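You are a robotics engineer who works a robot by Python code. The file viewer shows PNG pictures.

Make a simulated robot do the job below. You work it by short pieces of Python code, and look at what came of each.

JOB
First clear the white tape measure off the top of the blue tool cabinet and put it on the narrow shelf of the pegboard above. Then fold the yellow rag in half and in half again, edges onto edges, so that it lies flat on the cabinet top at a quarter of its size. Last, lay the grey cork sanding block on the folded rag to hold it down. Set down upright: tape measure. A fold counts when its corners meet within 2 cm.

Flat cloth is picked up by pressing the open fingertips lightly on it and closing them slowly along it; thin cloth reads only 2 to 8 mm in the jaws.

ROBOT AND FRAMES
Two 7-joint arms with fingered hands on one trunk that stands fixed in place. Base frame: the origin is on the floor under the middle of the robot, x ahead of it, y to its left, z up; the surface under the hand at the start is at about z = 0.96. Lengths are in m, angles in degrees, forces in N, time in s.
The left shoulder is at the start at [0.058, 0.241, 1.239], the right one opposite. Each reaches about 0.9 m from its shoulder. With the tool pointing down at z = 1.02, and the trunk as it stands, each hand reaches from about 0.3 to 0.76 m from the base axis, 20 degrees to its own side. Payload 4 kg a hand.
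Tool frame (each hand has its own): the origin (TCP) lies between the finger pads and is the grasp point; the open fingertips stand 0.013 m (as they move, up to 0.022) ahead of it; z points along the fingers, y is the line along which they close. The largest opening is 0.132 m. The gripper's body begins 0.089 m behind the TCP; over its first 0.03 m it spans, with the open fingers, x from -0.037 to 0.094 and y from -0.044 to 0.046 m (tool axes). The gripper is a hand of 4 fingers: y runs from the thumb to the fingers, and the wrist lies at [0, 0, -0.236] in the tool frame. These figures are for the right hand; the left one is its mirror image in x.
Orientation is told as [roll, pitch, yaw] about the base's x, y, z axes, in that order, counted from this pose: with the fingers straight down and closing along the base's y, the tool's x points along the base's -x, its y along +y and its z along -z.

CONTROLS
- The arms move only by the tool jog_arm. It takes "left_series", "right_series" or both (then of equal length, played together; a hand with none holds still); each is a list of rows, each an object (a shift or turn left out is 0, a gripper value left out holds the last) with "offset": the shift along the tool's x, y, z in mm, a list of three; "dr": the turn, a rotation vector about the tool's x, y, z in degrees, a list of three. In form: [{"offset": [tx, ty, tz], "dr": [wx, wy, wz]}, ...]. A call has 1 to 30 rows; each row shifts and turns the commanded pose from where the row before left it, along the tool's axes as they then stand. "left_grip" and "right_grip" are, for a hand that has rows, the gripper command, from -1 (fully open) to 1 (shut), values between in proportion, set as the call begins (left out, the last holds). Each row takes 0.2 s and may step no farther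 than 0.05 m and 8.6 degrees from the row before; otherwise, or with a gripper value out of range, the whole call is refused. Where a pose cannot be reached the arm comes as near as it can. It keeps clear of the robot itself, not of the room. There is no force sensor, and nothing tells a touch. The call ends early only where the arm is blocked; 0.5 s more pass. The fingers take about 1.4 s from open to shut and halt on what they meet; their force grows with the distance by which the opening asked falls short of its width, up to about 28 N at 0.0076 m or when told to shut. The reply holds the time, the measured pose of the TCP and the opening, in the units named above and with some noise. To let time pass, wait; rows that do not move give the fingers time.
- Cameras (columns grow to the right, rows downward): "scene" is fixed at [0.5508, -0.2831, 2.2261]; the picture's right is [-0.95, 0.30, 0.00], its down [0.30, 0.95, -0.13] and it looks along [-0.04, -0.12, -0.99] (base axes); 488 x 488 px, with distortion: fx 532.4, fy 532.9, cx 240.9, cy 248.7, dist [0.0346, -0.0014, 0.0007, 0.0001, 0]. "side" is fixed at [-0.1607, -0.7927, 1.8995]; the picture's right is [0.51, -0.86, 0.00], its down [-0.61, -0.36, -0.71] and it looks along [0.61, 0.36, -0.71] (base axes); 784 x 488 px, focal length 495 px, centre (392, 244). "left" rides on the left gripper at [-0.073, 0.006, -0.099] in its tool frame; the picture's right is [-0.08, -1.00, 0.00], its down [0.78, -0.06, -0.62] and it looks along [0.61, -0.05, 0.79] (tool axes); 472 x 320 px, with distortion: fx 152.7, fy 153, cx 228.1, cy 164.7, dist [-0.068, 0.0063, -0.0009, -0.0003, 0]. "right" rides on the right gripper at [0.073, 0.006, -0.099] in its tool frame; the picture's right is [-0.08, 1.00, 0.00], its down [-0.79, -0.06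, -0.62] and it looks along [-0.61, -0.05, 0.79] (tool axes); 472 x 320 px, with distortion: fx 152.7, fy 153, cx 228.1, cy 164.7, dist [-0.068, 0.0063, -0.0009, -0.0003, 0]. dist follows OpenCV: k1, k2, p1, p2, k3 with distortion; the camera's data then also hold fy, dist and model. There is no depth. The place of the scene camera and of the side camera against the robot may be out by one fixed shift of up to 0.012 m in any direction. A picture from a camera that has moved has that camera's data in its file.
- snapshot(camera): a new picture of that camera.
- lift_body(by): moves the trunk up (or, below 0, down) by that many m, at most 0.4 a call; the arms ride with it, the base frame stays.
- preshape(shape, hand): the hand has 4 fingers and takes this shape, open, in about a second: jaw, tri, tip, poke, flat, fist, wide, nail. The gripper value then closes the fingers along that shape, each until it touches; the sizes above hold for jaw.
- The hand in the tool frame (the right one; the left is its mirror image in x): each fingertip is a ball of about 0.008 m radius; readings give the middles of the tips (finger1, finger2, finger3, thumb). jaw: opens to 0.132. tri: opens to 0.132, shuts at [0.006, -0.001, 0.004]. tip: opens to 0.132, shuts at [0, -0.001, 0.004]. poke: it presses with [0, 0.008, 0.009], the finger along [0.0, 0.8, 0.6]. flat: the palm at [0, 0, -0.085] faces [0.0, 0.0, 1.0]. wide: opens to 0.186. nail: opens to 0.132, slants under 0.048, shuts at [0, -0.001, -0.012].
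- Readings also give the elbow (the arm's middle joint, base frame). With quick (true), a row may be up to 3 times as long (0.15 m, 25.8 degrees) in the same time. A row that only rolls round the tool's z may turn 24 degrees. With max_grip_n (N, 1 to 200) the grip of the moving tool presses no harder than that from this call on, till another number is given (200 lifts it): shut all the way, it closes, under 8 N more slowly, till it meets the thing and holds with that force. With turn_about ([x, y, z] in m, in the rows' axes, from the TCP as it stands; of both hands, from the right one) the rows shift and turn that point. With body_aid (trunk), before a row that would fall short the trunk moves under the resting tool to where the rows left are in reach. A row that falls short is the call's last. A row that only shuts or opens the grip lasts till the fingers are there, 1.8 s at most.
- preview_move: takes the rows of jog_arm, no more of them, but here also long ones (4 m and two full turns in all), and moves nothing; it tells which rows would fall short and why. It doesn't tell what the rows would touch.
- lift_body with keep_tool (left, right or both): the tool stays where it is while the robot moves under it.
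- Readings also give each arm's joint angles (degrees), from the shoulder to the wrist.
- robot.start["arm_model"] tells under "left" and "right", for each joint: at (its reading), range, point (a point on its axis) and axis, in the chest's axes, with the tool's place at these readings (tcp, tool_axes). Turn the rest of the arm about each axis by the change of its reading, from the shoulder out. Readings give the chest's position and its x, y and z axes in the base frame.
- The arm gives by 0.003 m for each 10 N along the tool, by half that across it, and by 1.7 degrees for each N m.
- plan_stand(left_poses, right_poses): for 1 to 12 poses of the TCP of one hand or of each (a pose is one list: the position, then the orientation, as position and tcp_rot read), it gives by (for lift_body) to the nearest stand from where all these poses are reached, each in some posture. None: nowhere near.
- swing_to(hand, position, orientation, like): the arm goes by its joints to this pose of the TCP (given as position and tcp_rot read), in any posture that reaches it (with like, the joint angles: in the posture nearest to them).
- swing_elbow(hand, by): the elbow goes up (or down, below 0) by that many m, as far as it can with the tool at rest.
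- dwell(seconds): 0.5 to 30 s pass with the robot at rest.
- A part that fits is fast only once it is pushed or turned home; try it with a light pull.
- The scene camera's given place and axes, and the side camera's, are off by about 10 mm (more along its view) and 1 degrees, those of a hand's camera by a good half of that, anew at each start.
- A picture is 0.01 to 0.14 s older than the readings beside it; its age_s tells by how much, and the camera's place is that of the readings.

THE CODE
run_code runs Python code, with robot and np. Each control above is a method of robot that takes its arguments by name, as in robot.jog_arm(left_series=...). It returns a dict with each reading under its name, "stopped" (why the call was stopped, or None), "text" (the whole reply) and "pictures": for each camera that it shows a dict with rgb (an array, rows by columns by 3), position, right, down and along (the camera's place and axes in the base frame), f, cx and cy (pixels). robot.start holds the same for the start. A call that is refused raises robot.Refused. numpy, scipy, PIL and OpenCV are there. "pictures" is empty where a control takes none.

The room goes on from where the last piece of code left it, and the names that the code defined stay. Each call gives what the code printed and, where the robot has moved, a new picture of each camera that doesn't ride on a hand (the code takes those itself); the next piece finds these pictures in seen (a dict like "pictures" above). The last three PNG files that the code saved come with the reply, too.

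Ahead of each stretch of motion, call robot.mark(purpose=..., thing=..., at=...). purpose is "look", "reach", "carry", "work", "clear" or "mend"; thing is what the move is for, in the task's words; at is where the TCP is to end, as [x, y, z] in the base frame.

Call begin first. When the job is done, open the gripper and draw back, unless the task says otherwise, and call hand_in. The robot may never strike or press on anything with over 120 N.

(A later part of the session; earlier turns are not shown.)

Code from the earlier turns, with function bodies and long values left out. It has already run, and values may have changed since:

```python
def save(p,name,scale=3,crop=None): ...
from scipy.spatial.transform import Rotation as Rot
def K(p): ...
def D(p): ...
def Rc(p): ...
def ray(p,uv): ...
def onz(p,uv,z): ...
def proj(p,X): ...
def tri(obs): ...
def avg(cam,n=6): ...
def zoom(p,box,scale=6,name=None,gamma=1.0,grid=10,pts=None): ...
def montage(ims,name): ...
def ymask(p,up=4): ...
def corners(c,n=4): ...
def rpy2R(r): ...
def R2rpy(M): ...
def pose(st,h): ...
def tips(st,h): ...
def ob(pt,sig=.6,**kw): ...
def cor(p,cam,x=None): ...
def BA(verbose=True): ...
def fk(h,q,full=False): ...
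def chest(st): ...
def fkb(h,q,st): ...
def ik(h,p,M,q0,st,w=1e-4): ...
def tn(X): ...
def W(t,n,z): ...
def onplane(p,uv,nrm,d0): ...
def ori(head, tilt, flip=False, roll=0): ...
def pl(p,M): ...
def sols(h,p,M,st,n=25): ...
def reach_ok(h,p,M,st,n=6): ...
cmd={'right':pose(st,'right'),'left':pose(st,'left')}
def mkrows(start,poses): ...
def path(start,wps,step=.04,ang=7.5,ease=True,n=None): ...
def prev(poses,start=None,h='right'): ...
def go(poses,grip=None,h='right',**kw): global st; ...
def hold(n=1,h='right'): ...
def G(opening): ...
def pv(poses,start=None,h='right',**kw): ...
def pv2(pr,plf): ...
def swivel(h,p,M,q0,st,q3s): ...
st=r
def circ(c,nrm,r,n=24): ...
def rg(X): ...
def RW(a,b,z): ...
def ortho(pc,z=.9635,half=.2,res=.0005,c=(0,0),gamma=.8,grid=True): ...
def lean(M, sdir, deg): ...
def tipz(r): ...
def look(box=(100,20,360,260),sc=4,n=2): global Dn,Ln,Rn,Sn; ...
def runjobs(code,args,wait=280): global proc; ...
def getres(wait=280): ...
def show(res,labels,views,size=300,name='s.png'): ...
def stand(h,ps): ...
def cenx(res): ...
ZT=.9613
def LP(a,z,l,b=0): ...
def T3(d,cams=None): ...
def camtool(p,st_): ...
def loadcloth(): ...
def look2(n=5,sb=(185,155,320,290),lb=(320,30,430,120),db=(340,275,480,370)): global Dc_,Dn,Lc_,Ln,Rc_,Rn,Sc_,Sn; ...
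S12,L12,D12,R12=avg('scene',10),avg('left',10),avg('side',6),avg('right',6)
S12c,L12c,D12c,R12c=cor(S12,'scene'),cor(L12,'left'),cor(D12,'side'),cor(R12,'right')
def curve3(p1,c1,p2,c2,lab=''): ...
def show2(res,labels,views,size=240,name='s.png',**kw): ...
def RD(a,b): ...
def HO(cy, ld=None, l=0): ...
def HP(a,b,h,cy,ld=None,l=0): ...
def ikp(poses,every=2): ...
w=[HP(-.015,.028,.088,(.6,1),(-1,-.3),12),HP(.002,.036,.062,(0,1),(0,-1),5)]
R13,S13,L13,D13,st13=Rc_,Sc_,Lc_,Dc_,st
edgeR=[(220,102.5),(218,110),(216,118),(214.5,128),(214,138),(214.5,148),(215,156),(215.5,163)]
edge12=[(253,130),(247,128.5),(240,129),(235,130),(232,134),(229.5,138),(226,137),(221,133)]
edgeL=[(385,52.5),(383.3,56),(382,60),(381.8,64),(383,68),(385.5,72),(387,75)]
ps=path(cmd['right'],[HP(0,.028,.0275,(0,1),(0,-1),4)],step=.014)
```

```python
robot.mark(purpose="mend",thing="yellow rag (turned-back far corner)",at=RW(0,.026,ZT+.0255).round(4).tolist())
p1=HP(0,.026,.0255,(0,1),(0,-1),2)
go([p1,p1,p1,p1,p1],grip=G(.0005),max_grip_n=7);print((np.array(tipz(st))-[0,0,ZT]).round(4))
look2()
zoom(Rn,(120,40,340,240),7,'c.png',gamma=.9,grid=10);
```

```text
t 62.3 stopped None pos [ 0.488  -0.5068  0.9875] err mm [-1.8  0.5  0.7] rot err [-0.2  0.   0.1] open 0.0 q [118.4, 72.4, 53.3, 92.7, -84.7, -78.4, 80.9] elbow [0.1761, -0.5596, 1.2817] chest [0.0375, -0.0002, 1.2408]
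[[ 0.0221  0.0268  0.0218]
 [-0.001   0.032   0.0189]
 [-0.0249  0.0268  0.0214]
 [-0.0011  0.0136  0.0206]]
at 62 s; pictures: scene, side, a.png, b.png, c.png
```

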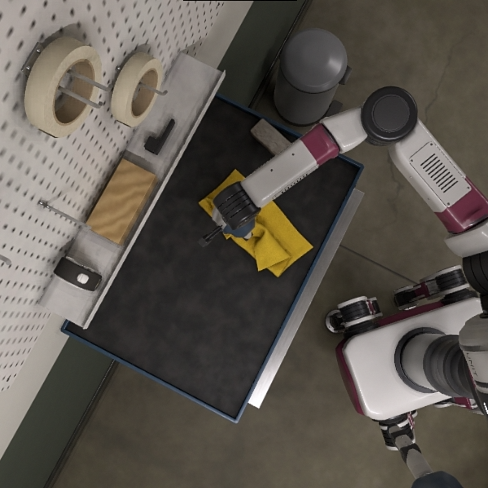

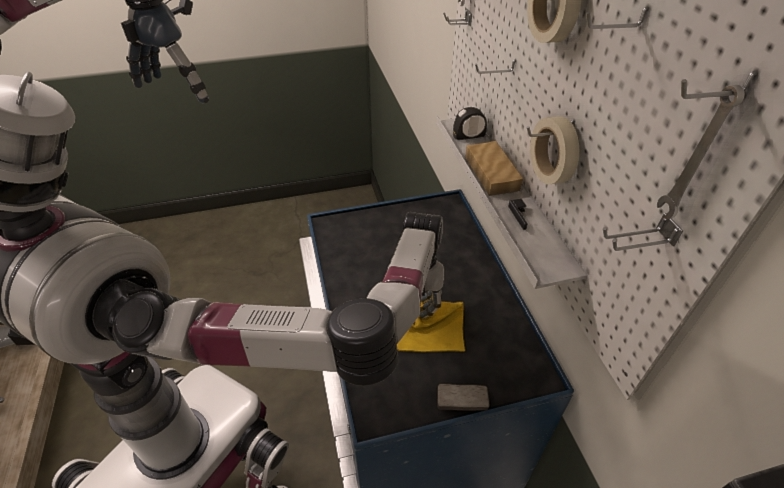

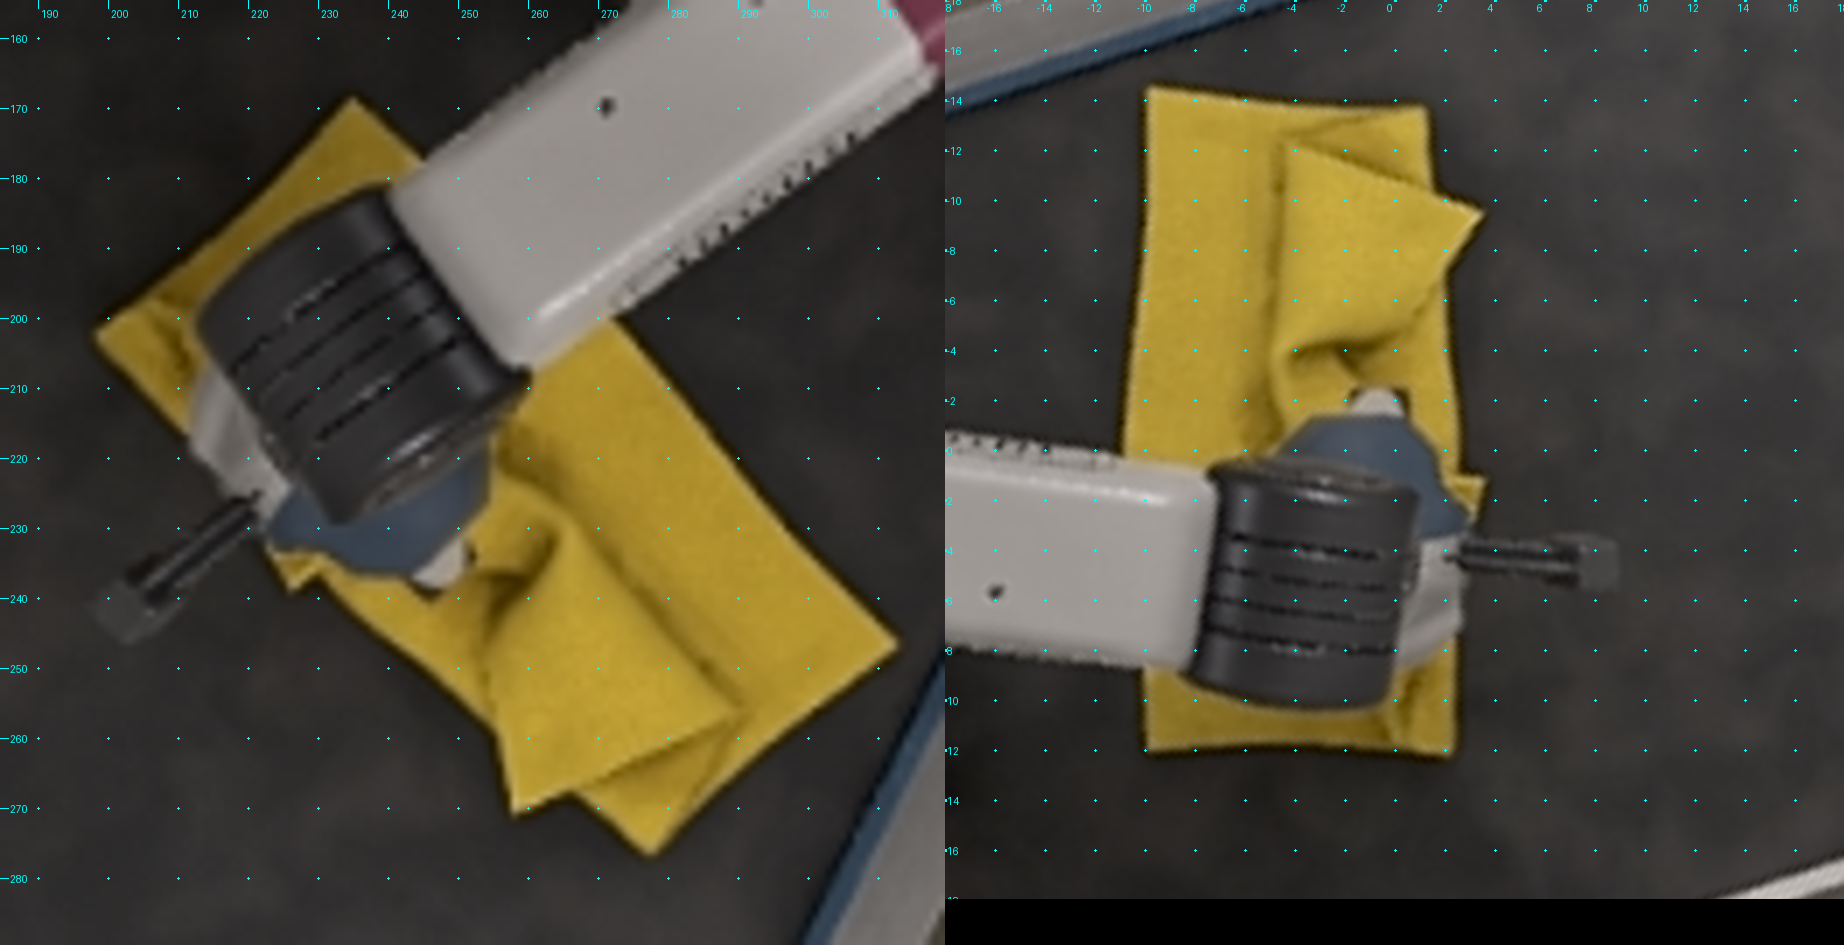

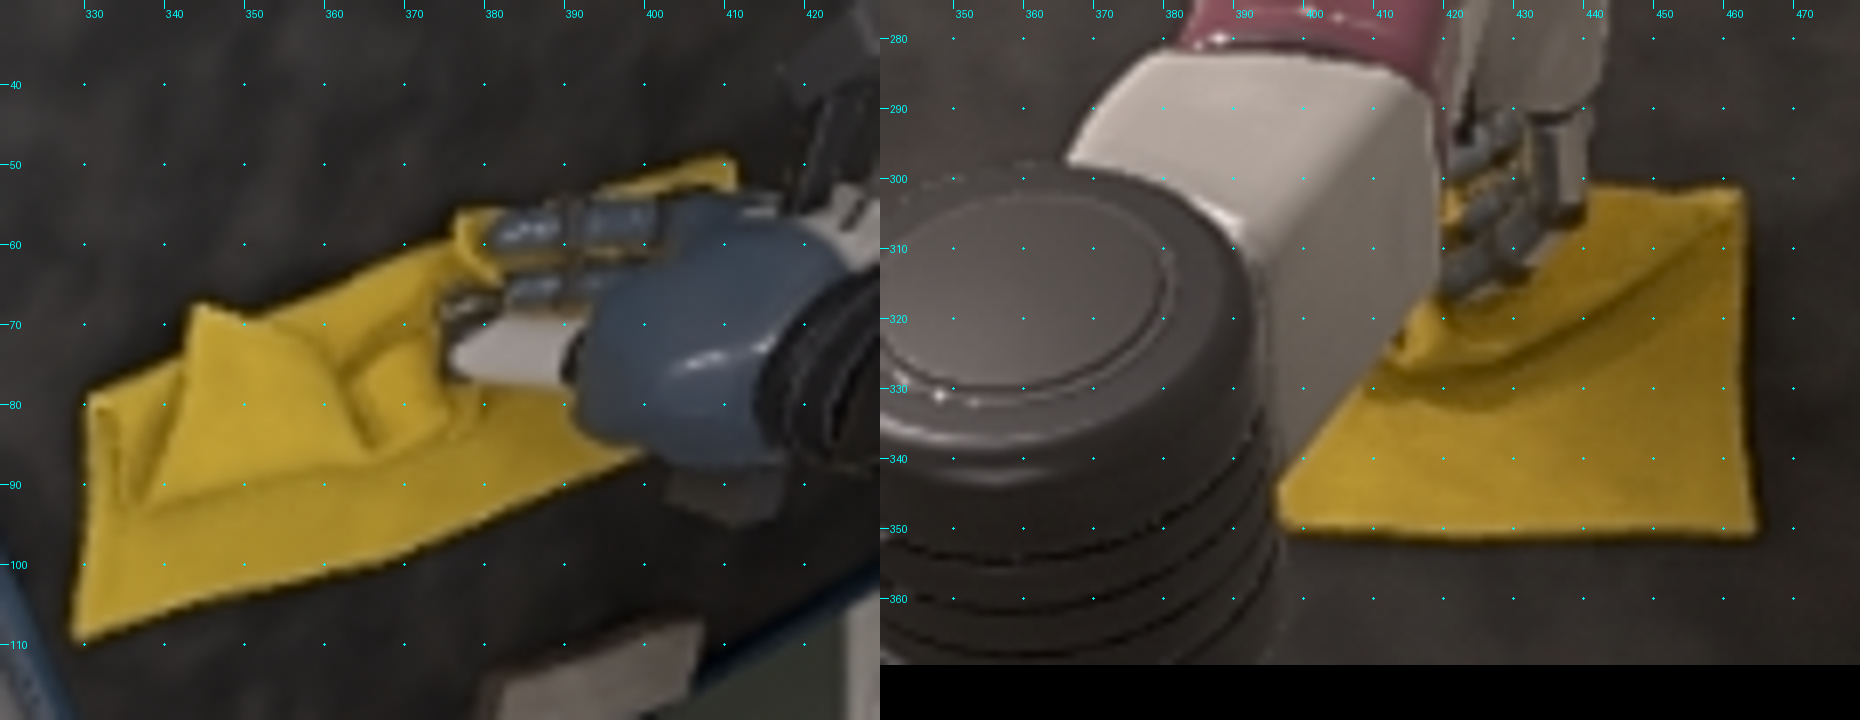

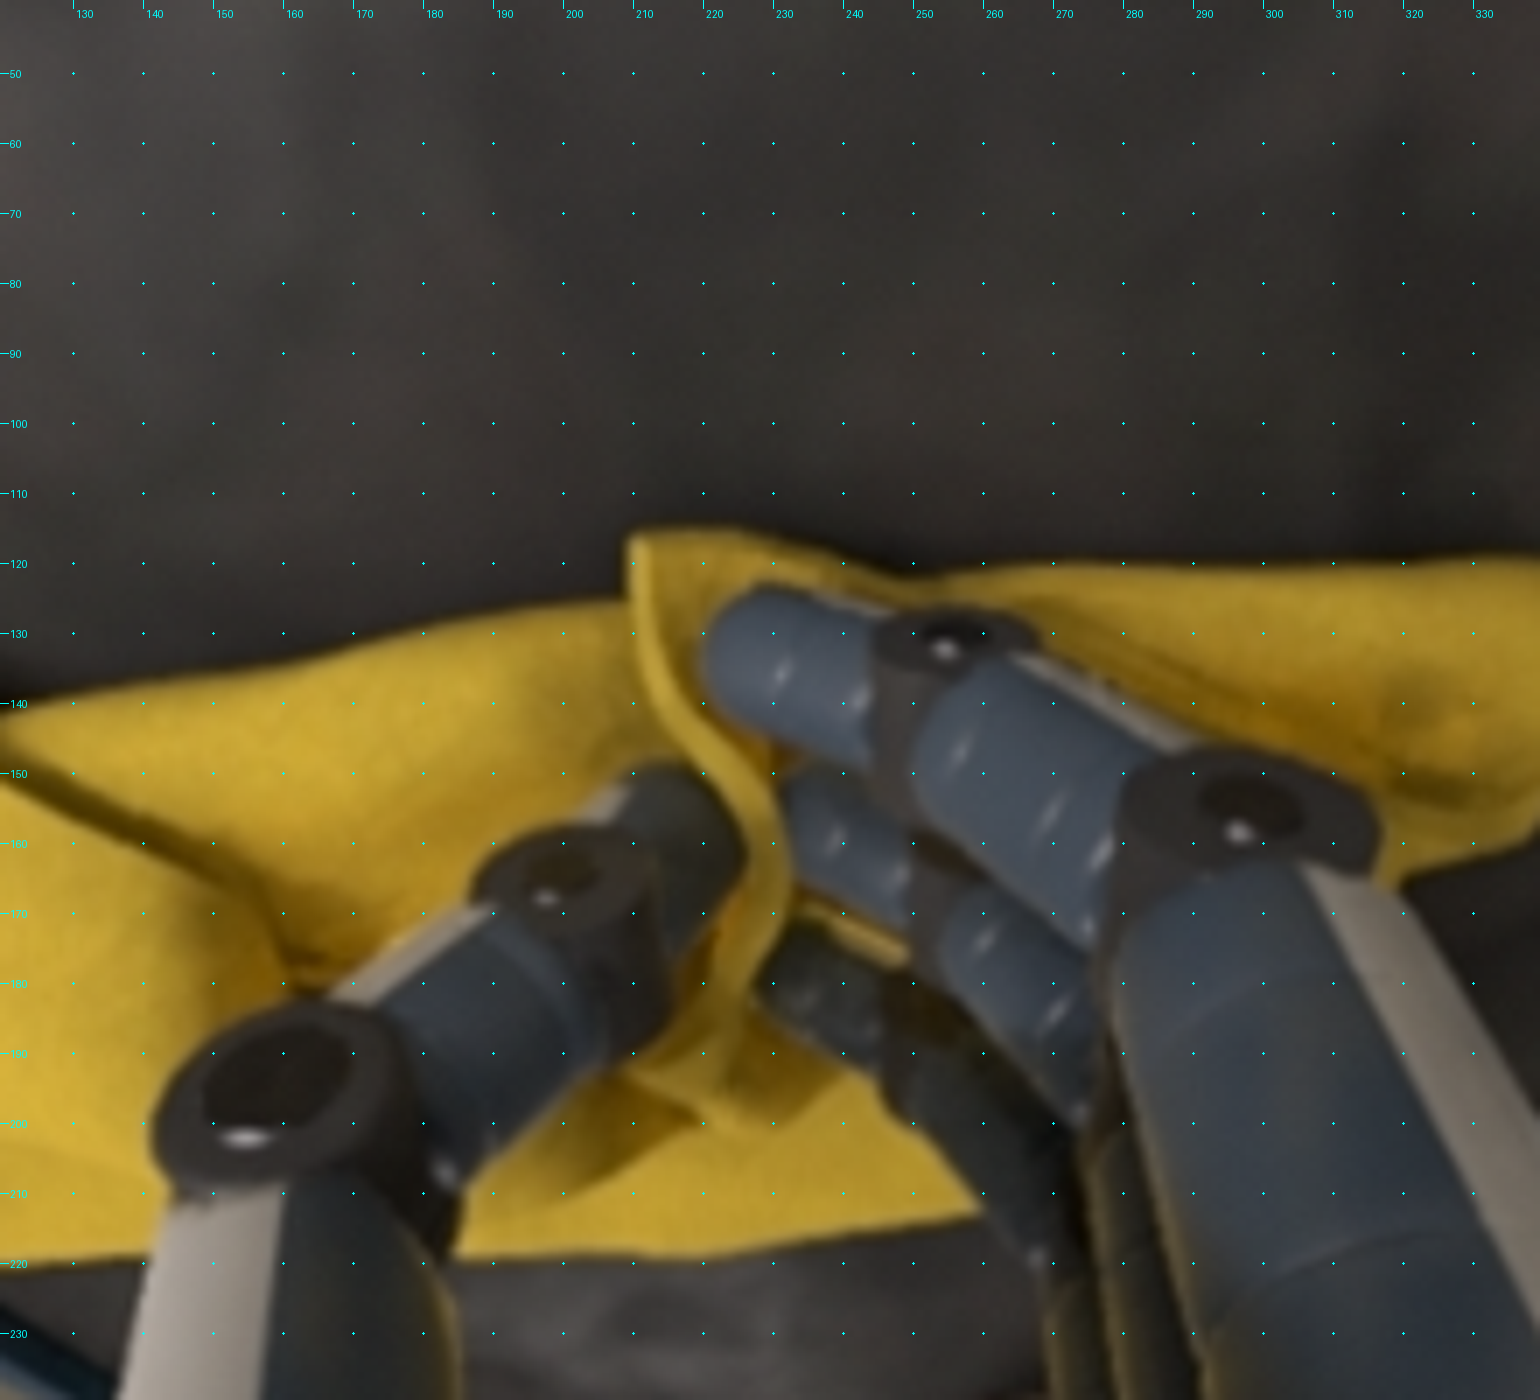

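```python
R14,S14,L14,D14,st14=Rc_,Sc_,Lc_,Dc_,st
def tool(X,s_=None):
    p,M=pose(s_ or st,'right');return (np.asarray(X)-p)@M
o=T3(dict(C=[(226,239),(376.5,55.8),(210.5,117)],B=[(258.3,270.5),(344,67.7),None]),cams=(S14,L14,R14))
print('C in tool',tool(RW(*o['C'])).round(4))
def SZ(uv,h=.003,pic=None): return (rg(onz(pic or Sc_,uv,ZT+h))-[0,0,ZT]).round(4)
for nm,uv in dict(A=(312.8,246.7),E=(235,168.5),F1=(277.3,276.3),F2=(198,202.3)).items(): print(nm,SZ(uv,.004))
edgeR=[(210.5,118),(211,128),(214,140),(221,148),(227,156),(229.5,165),(227,175),(223,184)]
edgeL=[(376.5,56),(376.8,59),(378,62),(381,64.5)]
curve3(R14,edgeR[:4],L14,edgeL,'edge');print(st['right_fingertips'])
```

```text
C [0.0355 0.0107 0.0126] [[0.5, 0.0], [0.4, 0.6], [-0.1, -4.1]]
B [ 0.0338 -0.0948  0.0078] [[-0.1, 0.1], [-0.0, 0.1]]
C in tool [ 0.037  -0.0146  0.013 ]
A [-0.0999 -0.1449  0.004 ]
E [-0.1004  0.1213  0.004 ]
F1 [ 0.0106 -0.1359  0.004 ]
F2 [0.0217 0.1233 0.004 ]
edge
[[0.0317 0.0102 0.0129 0.0204]
 [0.0253 0.0099 0.0163 0.0526]
 [0.0177 0.0114 0.0213 0.0492]
 [0.0121 0.0161 0.0243 0.0393]]
[[0.0235, 0.0019, 0.0044], [0.0004, 0.0069, 0.0076], [-0.0235, 0.0018, 0.0049], [0.0003, -0.0114, 0.0052]]
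at 62 s; pictures: none, as the robot has not moved
```

```python
def CO(lam,psi=20,cy=(-1,0)):
    M=HO(cy)
    M=Rot.from_rotvec(M[:,1]*np.radians(psi)).as_matrix()@M
    if M[2,0]<0: 
        M=HO(cy);M=Rot.from_rotvec(-M[:,1]*np.radians(psi)).as_matrix()@M
    return lean(M,RD(*cy),lam) if lam else M
def CP(a,b,h,lam,psi=20,cy=(-1,0)): return (RW(a,b,ZT+h),CO(lam,psi,cy))
w=[CP(.004,.034,.052,0,4,(-.3,.95)),CP(.024,.06,.094,0,13,(-.83,.55)),CP(.042,.08,.121,0,20)]
ps=path(cmd['right'],w,step=.02)
def clear(ps):
    m=9
    for p,M in ps:
        for X,r in (((0,0,-.236),.058),((0,0,-.19),.055),((0,0,-.28),.058),((.085,0,-.104),.02),((0,0,-.12),.05)):
            q=tn(p+M@np.array(X));dn=max(0,.829-q[1]);dz=max(0,1.245-q[2],q[2]-1.28)
            m=min(m,np.hypot(dn,dz)-r)
    return round(m,3)
print(len(ps),pv(ps),'shelf clearance',clear(ps));ikp(ps,4)
if clear(ps)>.02:
    robot.mark(purpose="mend",thing="yellow rag (lift the far corner over)",at=ps[-1][0].round(4).tolist())
    go(ps,max_grip_n=10)
    look2()
```

```text
15 every row is in reach shelf clearance 0.02
0 [119.  73.  54.  92. -84. -79.  83.] 0.0001 wrist d 0.501 n [-0.012  0.699  1.228]
4 [123.  75.  55.  93. -85. -79. 108.] 0.0 wrist d 0.5 n [-0.025  0.7    1.261]
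8 [125.  73.  56.  93. -90. -79. 137.] 0.0 wrist d 0.498 n [-0.015  0.694  1.285]
12 [126.  67.  55.  91. -96. -83. 167.] 0.0 wrist d 0.507 n [0.024 0.691 1.301]
14 [  93.   68.   99.   89. -110.  -98.  172.] 0.0002 wrist d 0.513 n [0.036 0.693 1.304]
at 62 s; pictures: scene, side
```

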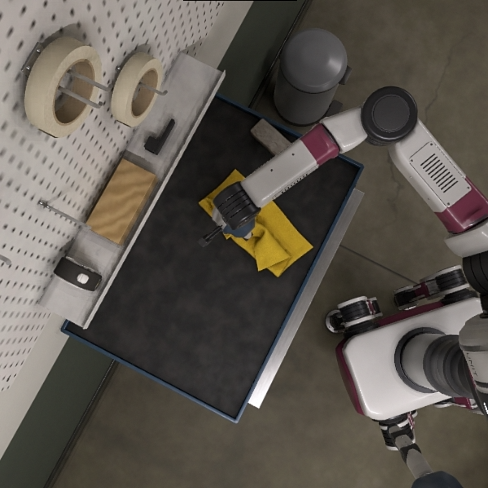

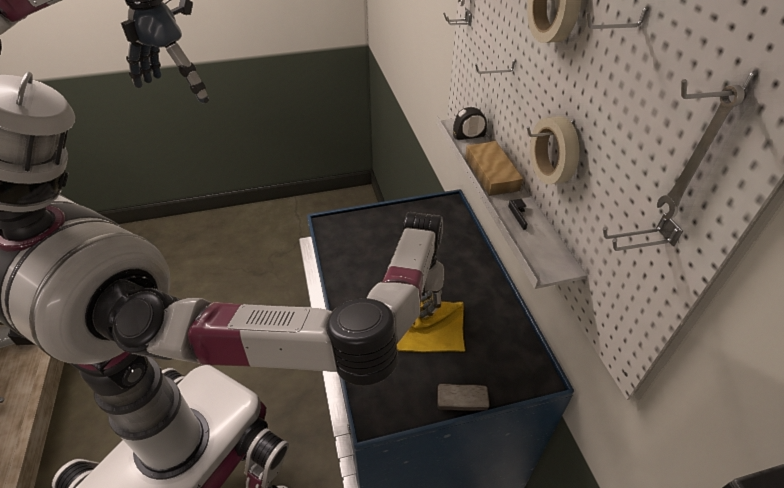

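```python
w=[CP(.004,.034,.052,0,4,(-.25,.97)),CP(.024,.058,.094,0,12,(-.62,.78)),CP(.041,.076,.120,4,19,(-.87,.5))]
ps=path(cmd['right'],w,step=.018)
print(len(ps),pv(ps),'shelf clearance',clear(ps));ikp(ps,4)
if clear(ps)>.025:
    robot.mark(purpose="mend",thing="yellow rag (lift the far corner over)",at=ps[-1][0].round(4).tolist())
    go(ps,max_grip_n=10)
    look2()
```

```text
11 every row is in reach shelf clearance 0.021
0 [119.  73.  54.  92. -84. -79.  83.] 0.0001 wrist d 0.501 n [-0.013  0.699  1.228]
4 [124.  75.  56.  92. -85. -79. 106.] 0.0 wrist d 0.503 n [-0.028  0.703  1.271]
8 [126.  74.  57.  93. -91. -76. 134.] 0.0 wrist d 0.5 n [-0.023  0.696  1.3  ]
10 [127.  74.  57.  93. -93. -76. 142.] 0.0001 wrist d 0.498 n [-0.02   0.693  1.304]
at 62 s; pictures: scene, side
```

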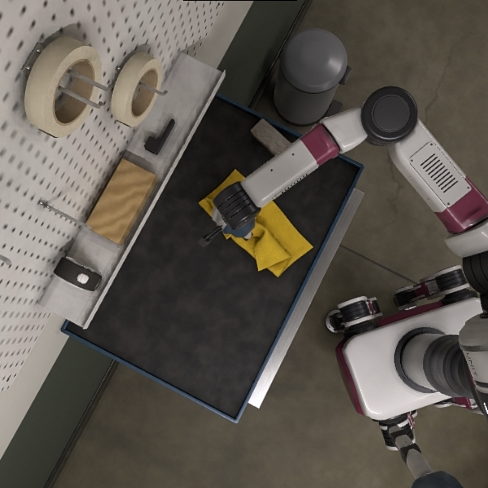

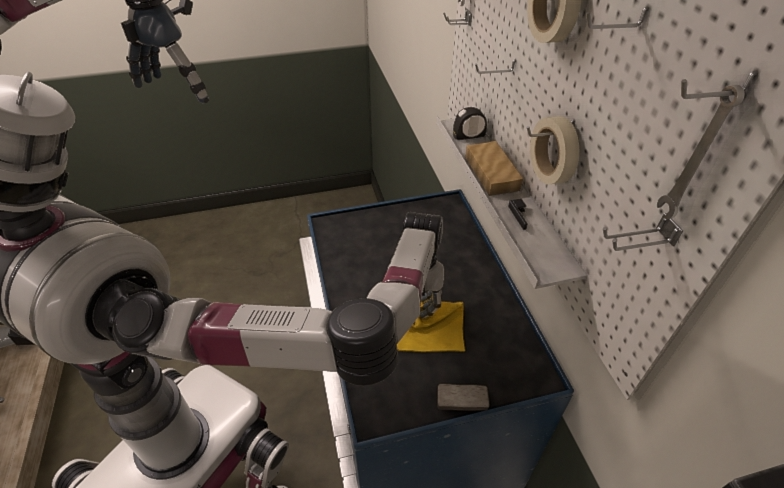

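```python
w=[CP(.004,.033,.052,0,4,(-.25,.97)),CP(.023,.054,.092,1,11,(-.62,.78)),CP(.039,.069,.117,6,16,(-.87,.5))]
ps=path(cmd['right'],w,step=.018)
print(len(ps),'shelf clearance',clear(ps))
if clear(ps)>.022:
    robot.mark(purpose="mend",thing="yellow rag (lift the far corner over)",at=ps[-1][0].round(4).tolist())
    go(ps,max_grip_n=10)
    look2()
```

```text
11 shelf clearance 0.027
t 65.0 stopped None pos [ 0.5422 -0.5263  1.08  ] err mm [-1.7  2.1  1.7] rot err [-0.4 -0.1 -0. ] open 0.0 q [129.1, 74.1, 55.2, 92.4, -89.2, -76.1, 140.9] elbow [0.1614, -0.5621, 1.2952] chest [0.0387, -0.0011, 1.2377]
at 65 s; pictures: scene, side, a.png, b.png, c.png
```

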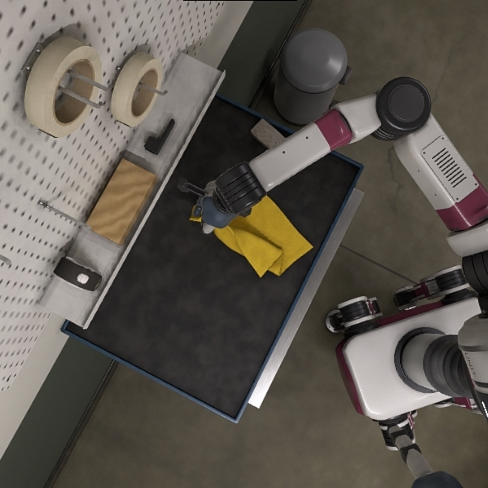

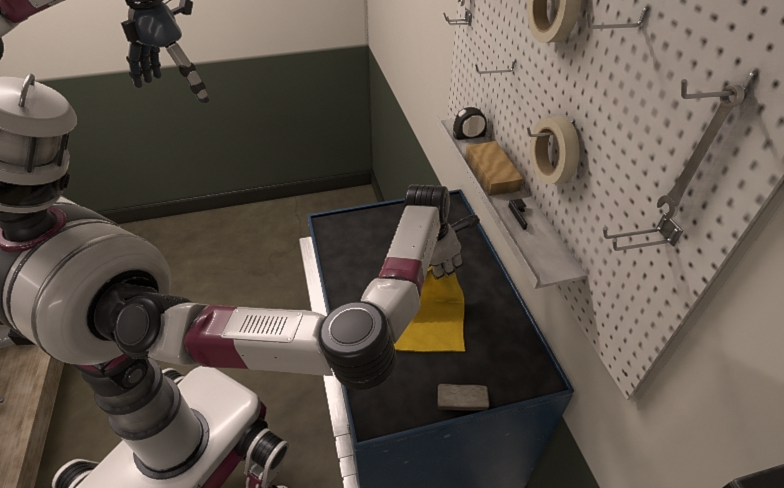

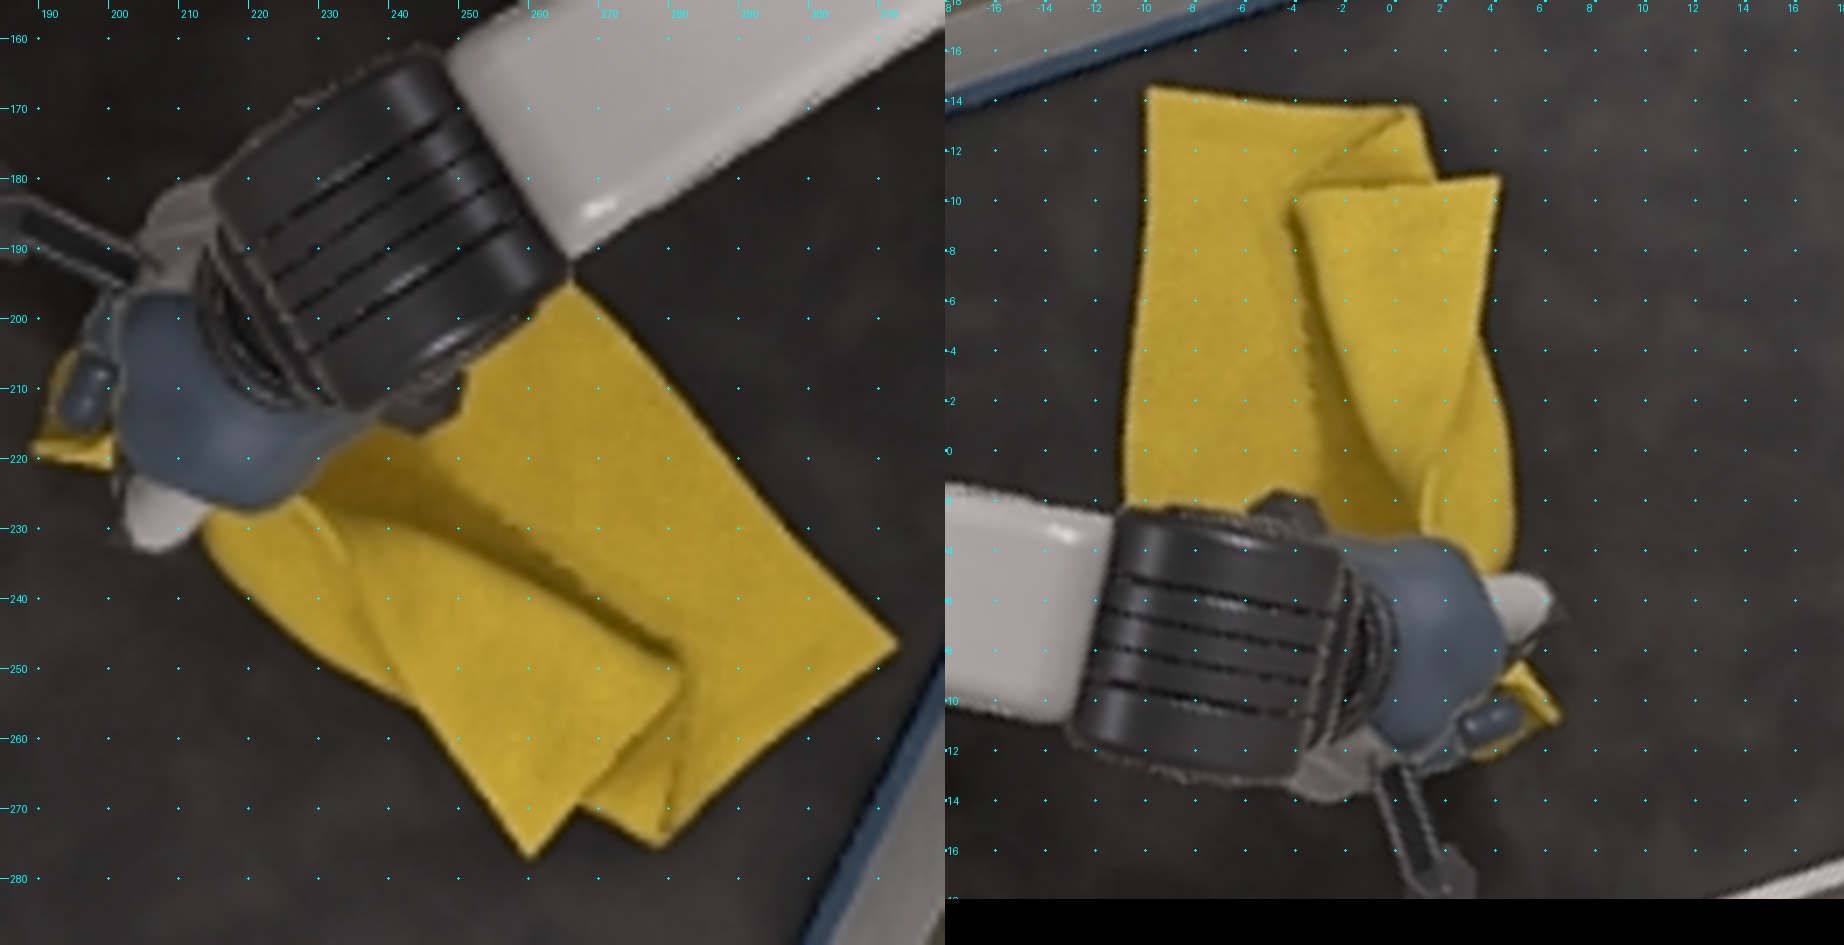

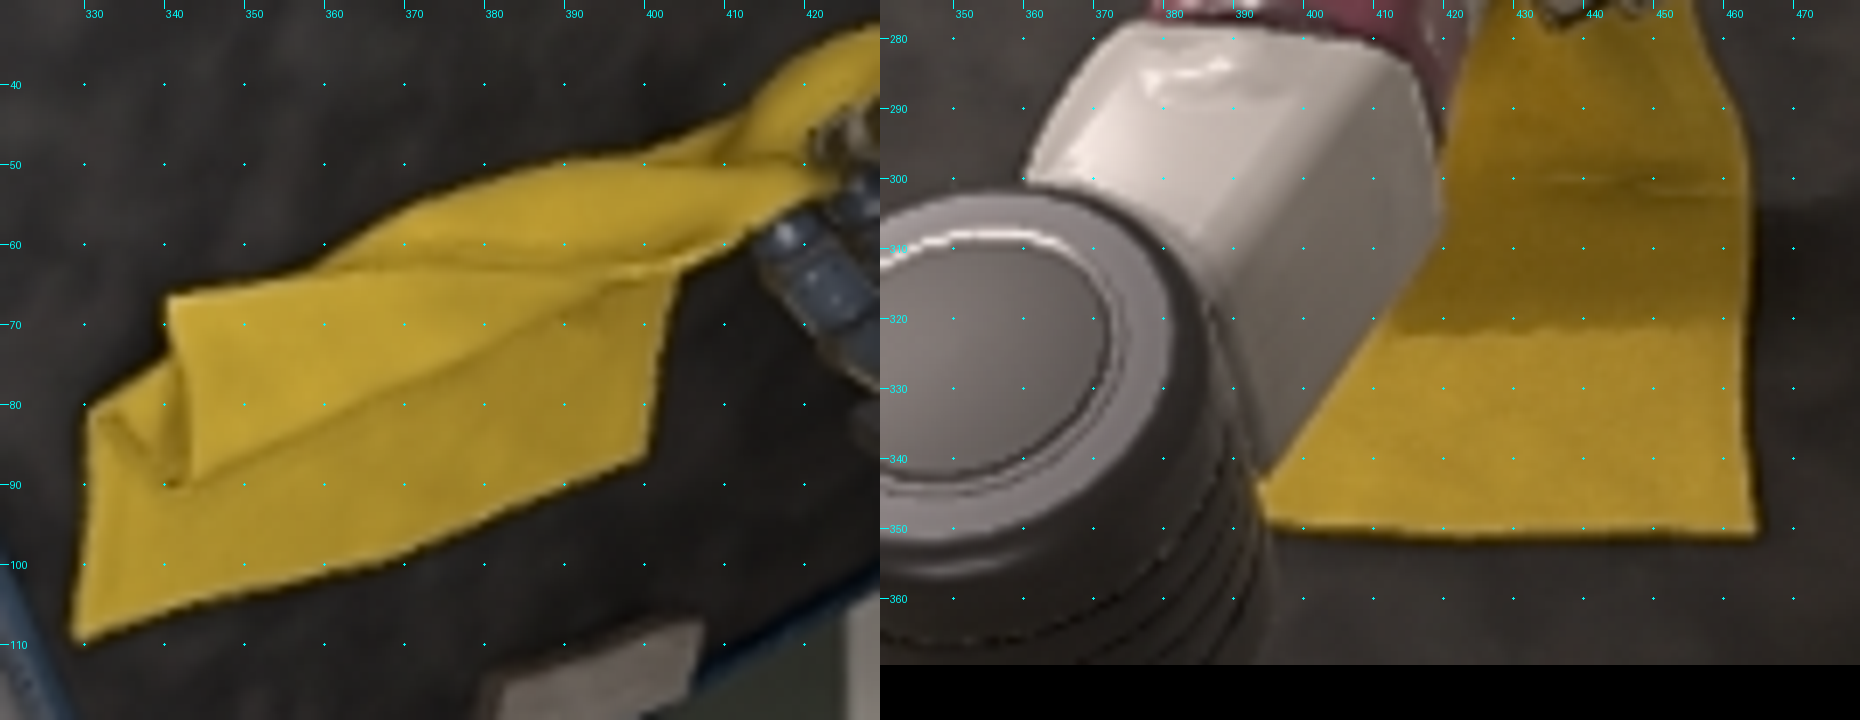

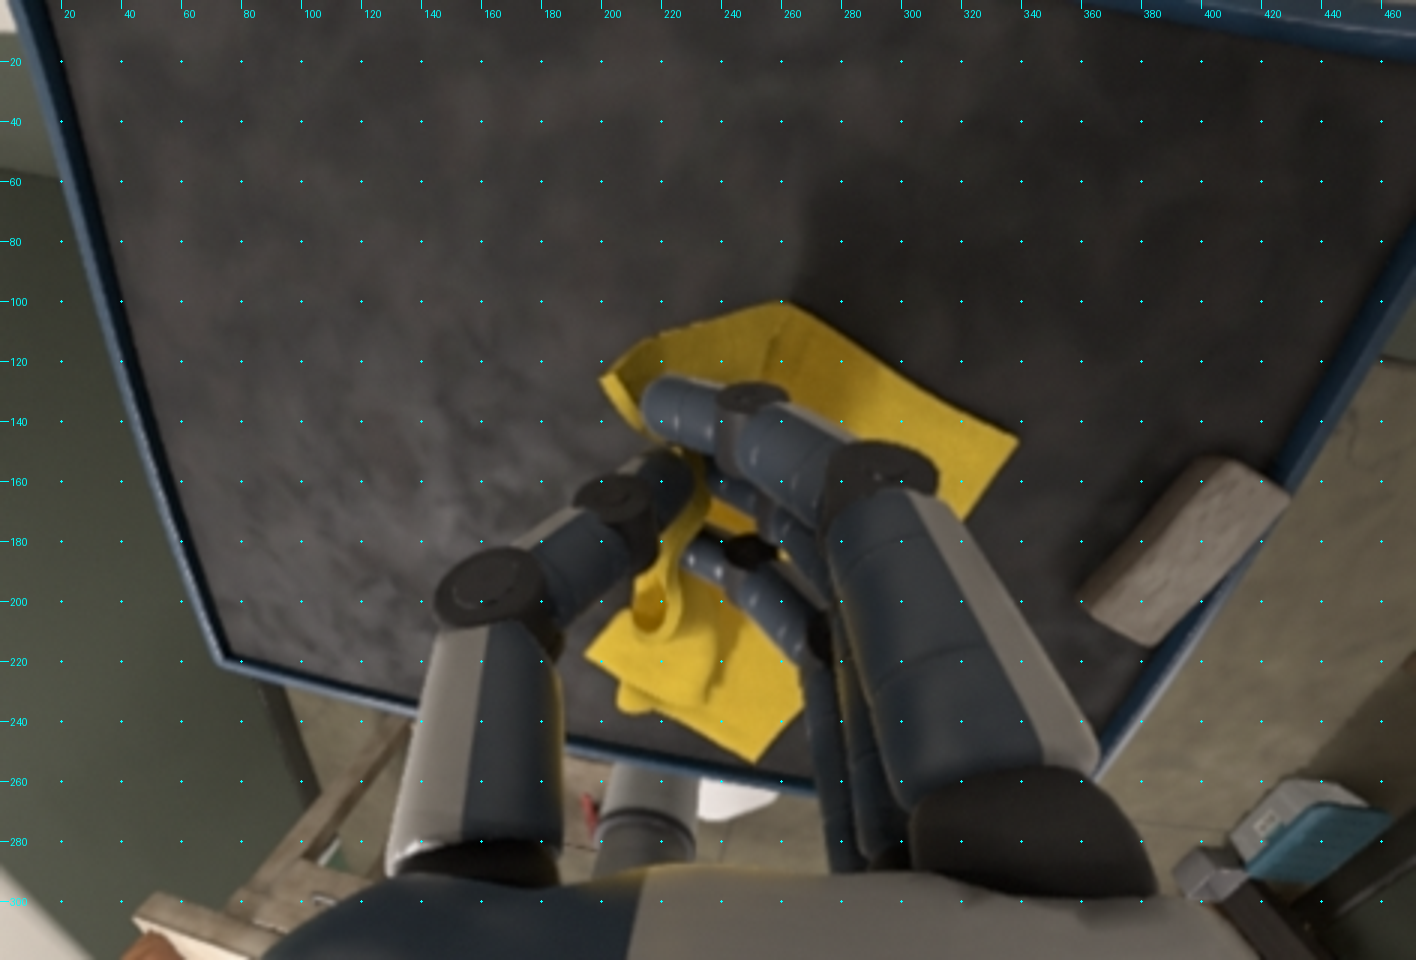

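```python
R15,S15,L15,D15,st15=Rc_,Sc_,Lc_,Dc_,st
o=T3(dict(C=[(189.3,218.6),None,(200.5,126.5)],B=[(260,276.8),(340.3,66.5),(195,217.5)],A=[(312.8,246.7),(328.5,110),(250.5,253)],E=[None,(400.3,86.8),(338.5,146.5)]),cams=(S15,L15,R15))
print('C in tool',tool(RW(*o['C'])).round(4),st['right_fingertips'])
print('E from side',SZ((464.8,350.8),.004,D15),'from hand',SZ((338.5,146.5),.004,R15))
montage([zoom(L15,(395,10,465,80),12,gamma=.9),zoom(D15,(410,240,480,320),11,gamma=.8)],'a.png')
zoom(R15,(170,80,350,270),7,'b.png',gamma=.9);
```

```text
C [0.0711 0.0833 0.1295] [[1.2, -0.3], [-2.4, -3.5]]
B [ 0.0415 -0.1092  0.0125] [[0.2, 0.3], [0.2, 0.6], [-0.6, -0.8]]
A [-0.1004 -0.1462  0.0037] [[0.5, 0.2], [0.3, -0.2], [0.0, -0.2]]
E [-0.0979  0.1174  0.0096] [[-0.1, -0.1], [0.3, 0.1]]
C in tool [ 0.0322 -0.0209  0.0003] [[0.0233, -0.0035, 0.0031], [0.0004, 0.0086, 0.0073], [-0.0229, -0.0028, 0.0026], [-0.0003, -0.0081, 0.0045]]
E from side [-0.1027  0.1231  0.004 ] from hand [-0.1009  0.1176  0.004 ]
at 65 s; pictures: a.png, b.png
```

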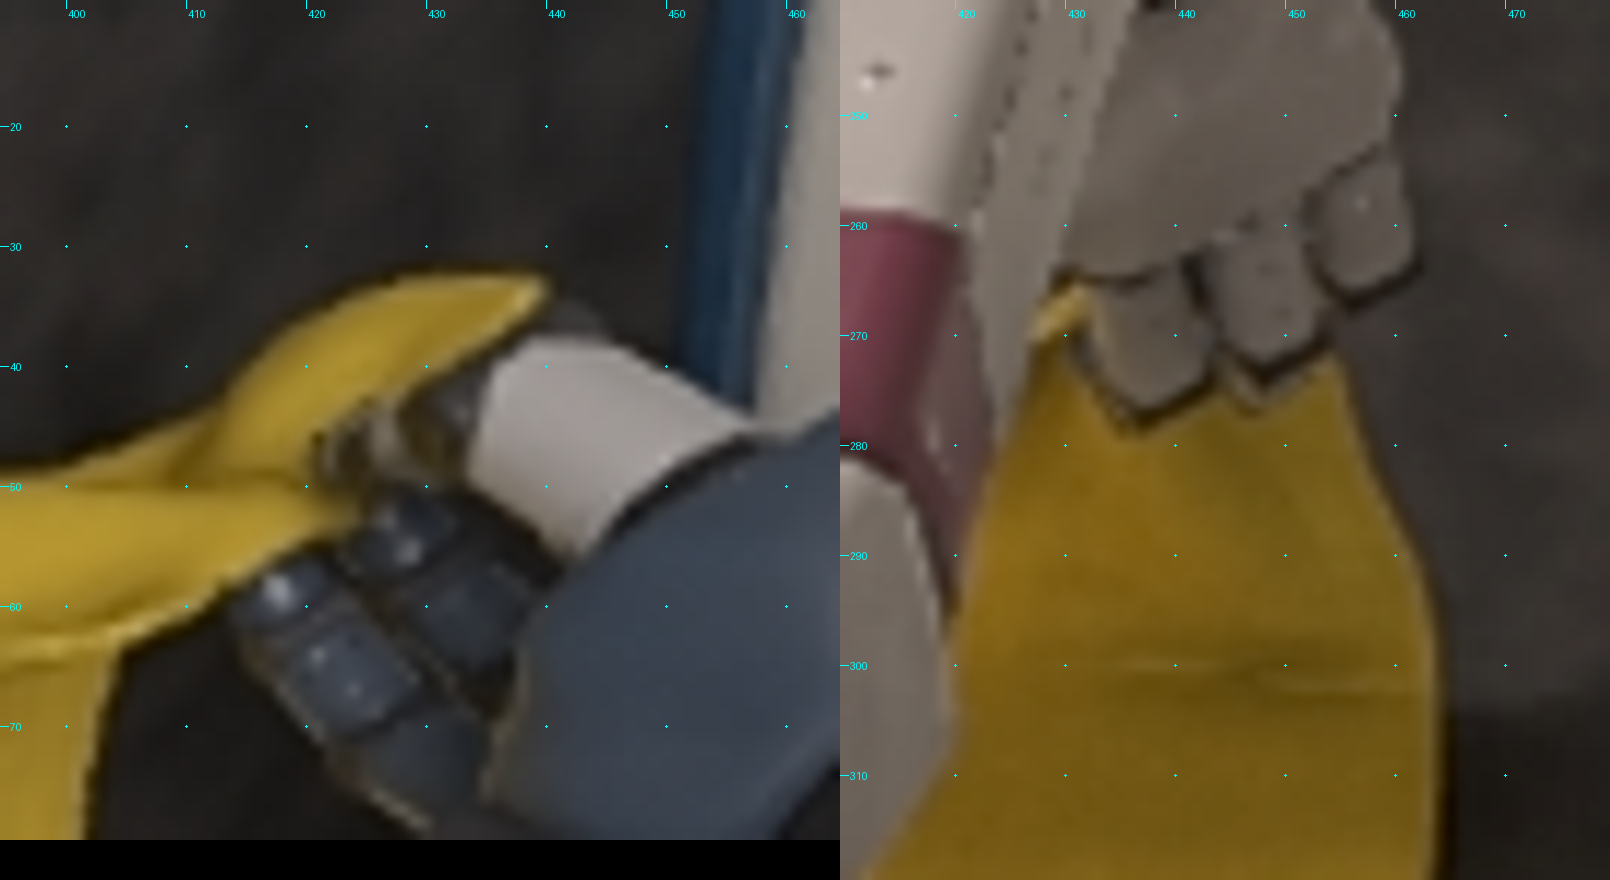

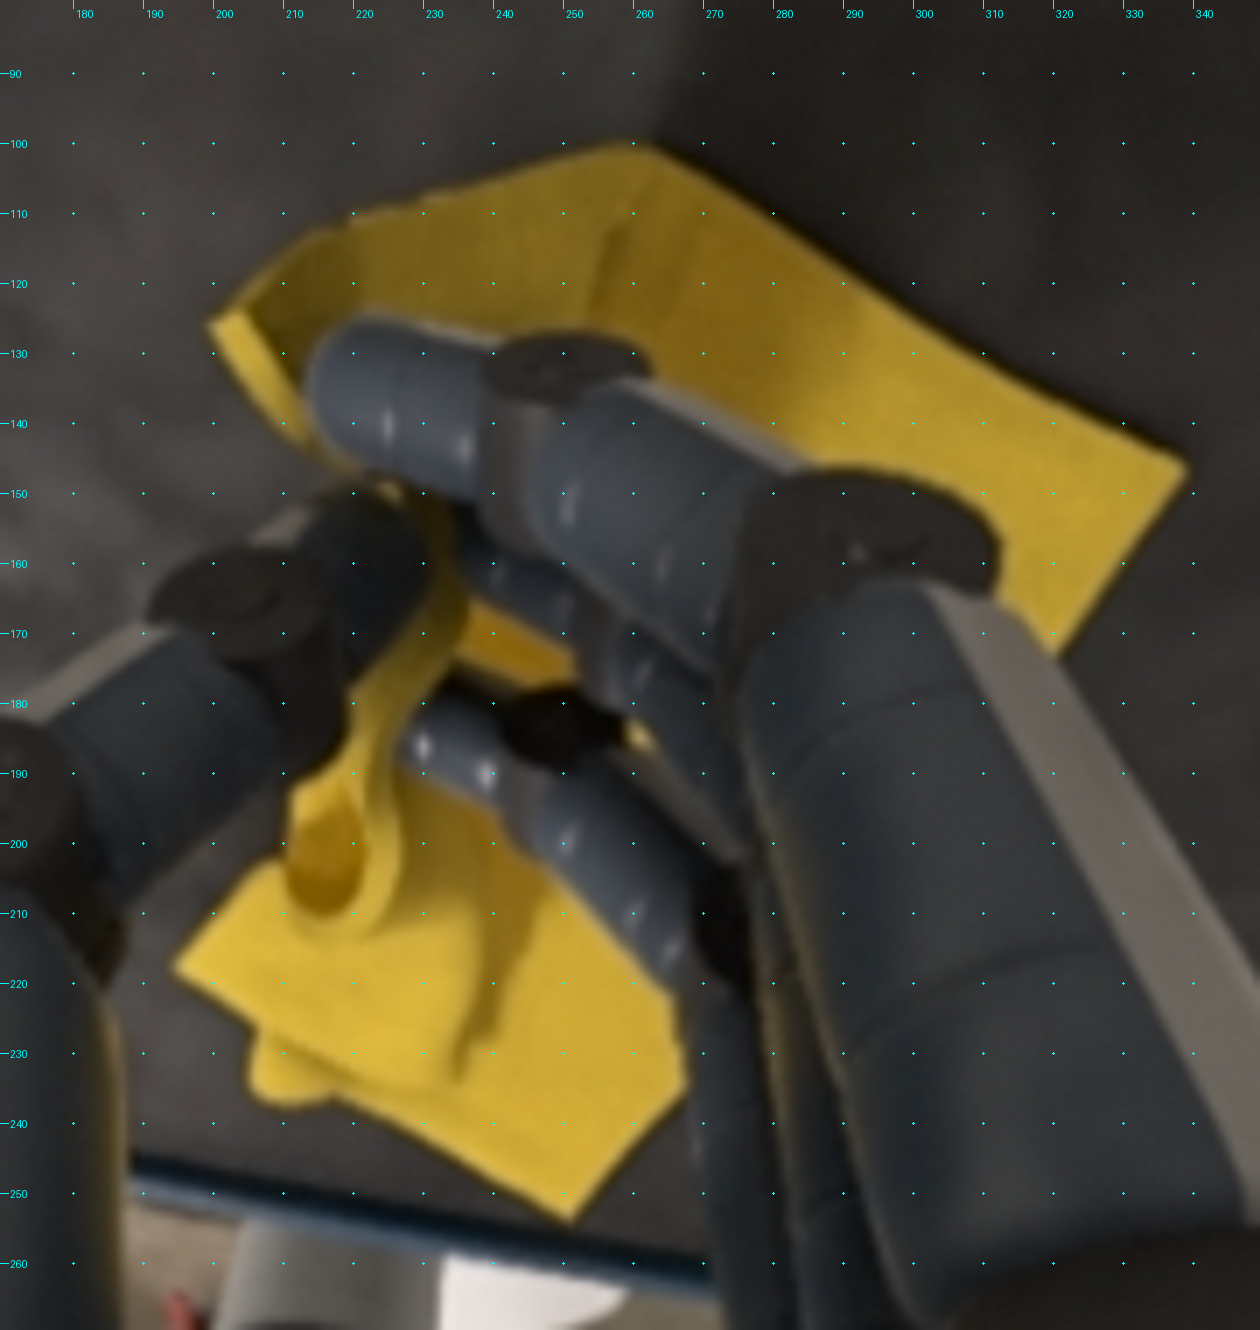

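```python
w=[CP(-.008,.076,.113,17,14,(-.95,.3)),CP(-.044,.081,.093,29,12,(-.99,.12)),CP(-.070,.083,.064,39,10),CP(-.082,.083,.042,44,10)]
ps=path(cmd['right'],w,step=.018)
print(len(ps),pv(ps),'shelf clearance',clear(ps));ikp(ps,4)
robot.mark(purpose="mend",thing="yellow rag (far corner onto its partner)",at=RW(-.09,.082,ZT+.027).round(4).tolist())
go(ps)
look2()
```

```text
11 every row is in reach shelf clearance 0.028
0 [130.  76.  55.  93. -89. -76. 142.] 0.0002 wrist d 0.5 n [-0.037  0.698  1.303]
4 [134.  94.  58. 100. -91. -73. 151.] 0.0 wrist d 0.472 n [-0.141  0.682  1.276]
8 [134. 113.  57. 105. -91. -60. 150.] 0.0 wrist d 0.451 n [-0.23   0.649  1.196]
10 [135. 117.  55. 105. -90. -57. 146.] 0.0002 wrist d 0.453 n [-0.248  0.643  1.17 ]
t 67.8 stopped None pos [ 0.4424 -0.5936  1.0029] err mm [ 0.6  1.2 -0.4] rot err [-0.2 -0.  -0.2] open 0.0 q [131.6, 116.4, 55.7, 105.0, -89.1, -54.5, 146.1] elbow [-0.0333, -0.5586, 1.141] chest [0.038, 0.0006, 1.2392]
at 68 s; pictures: scene, side, a.png, b.png, c.png
```

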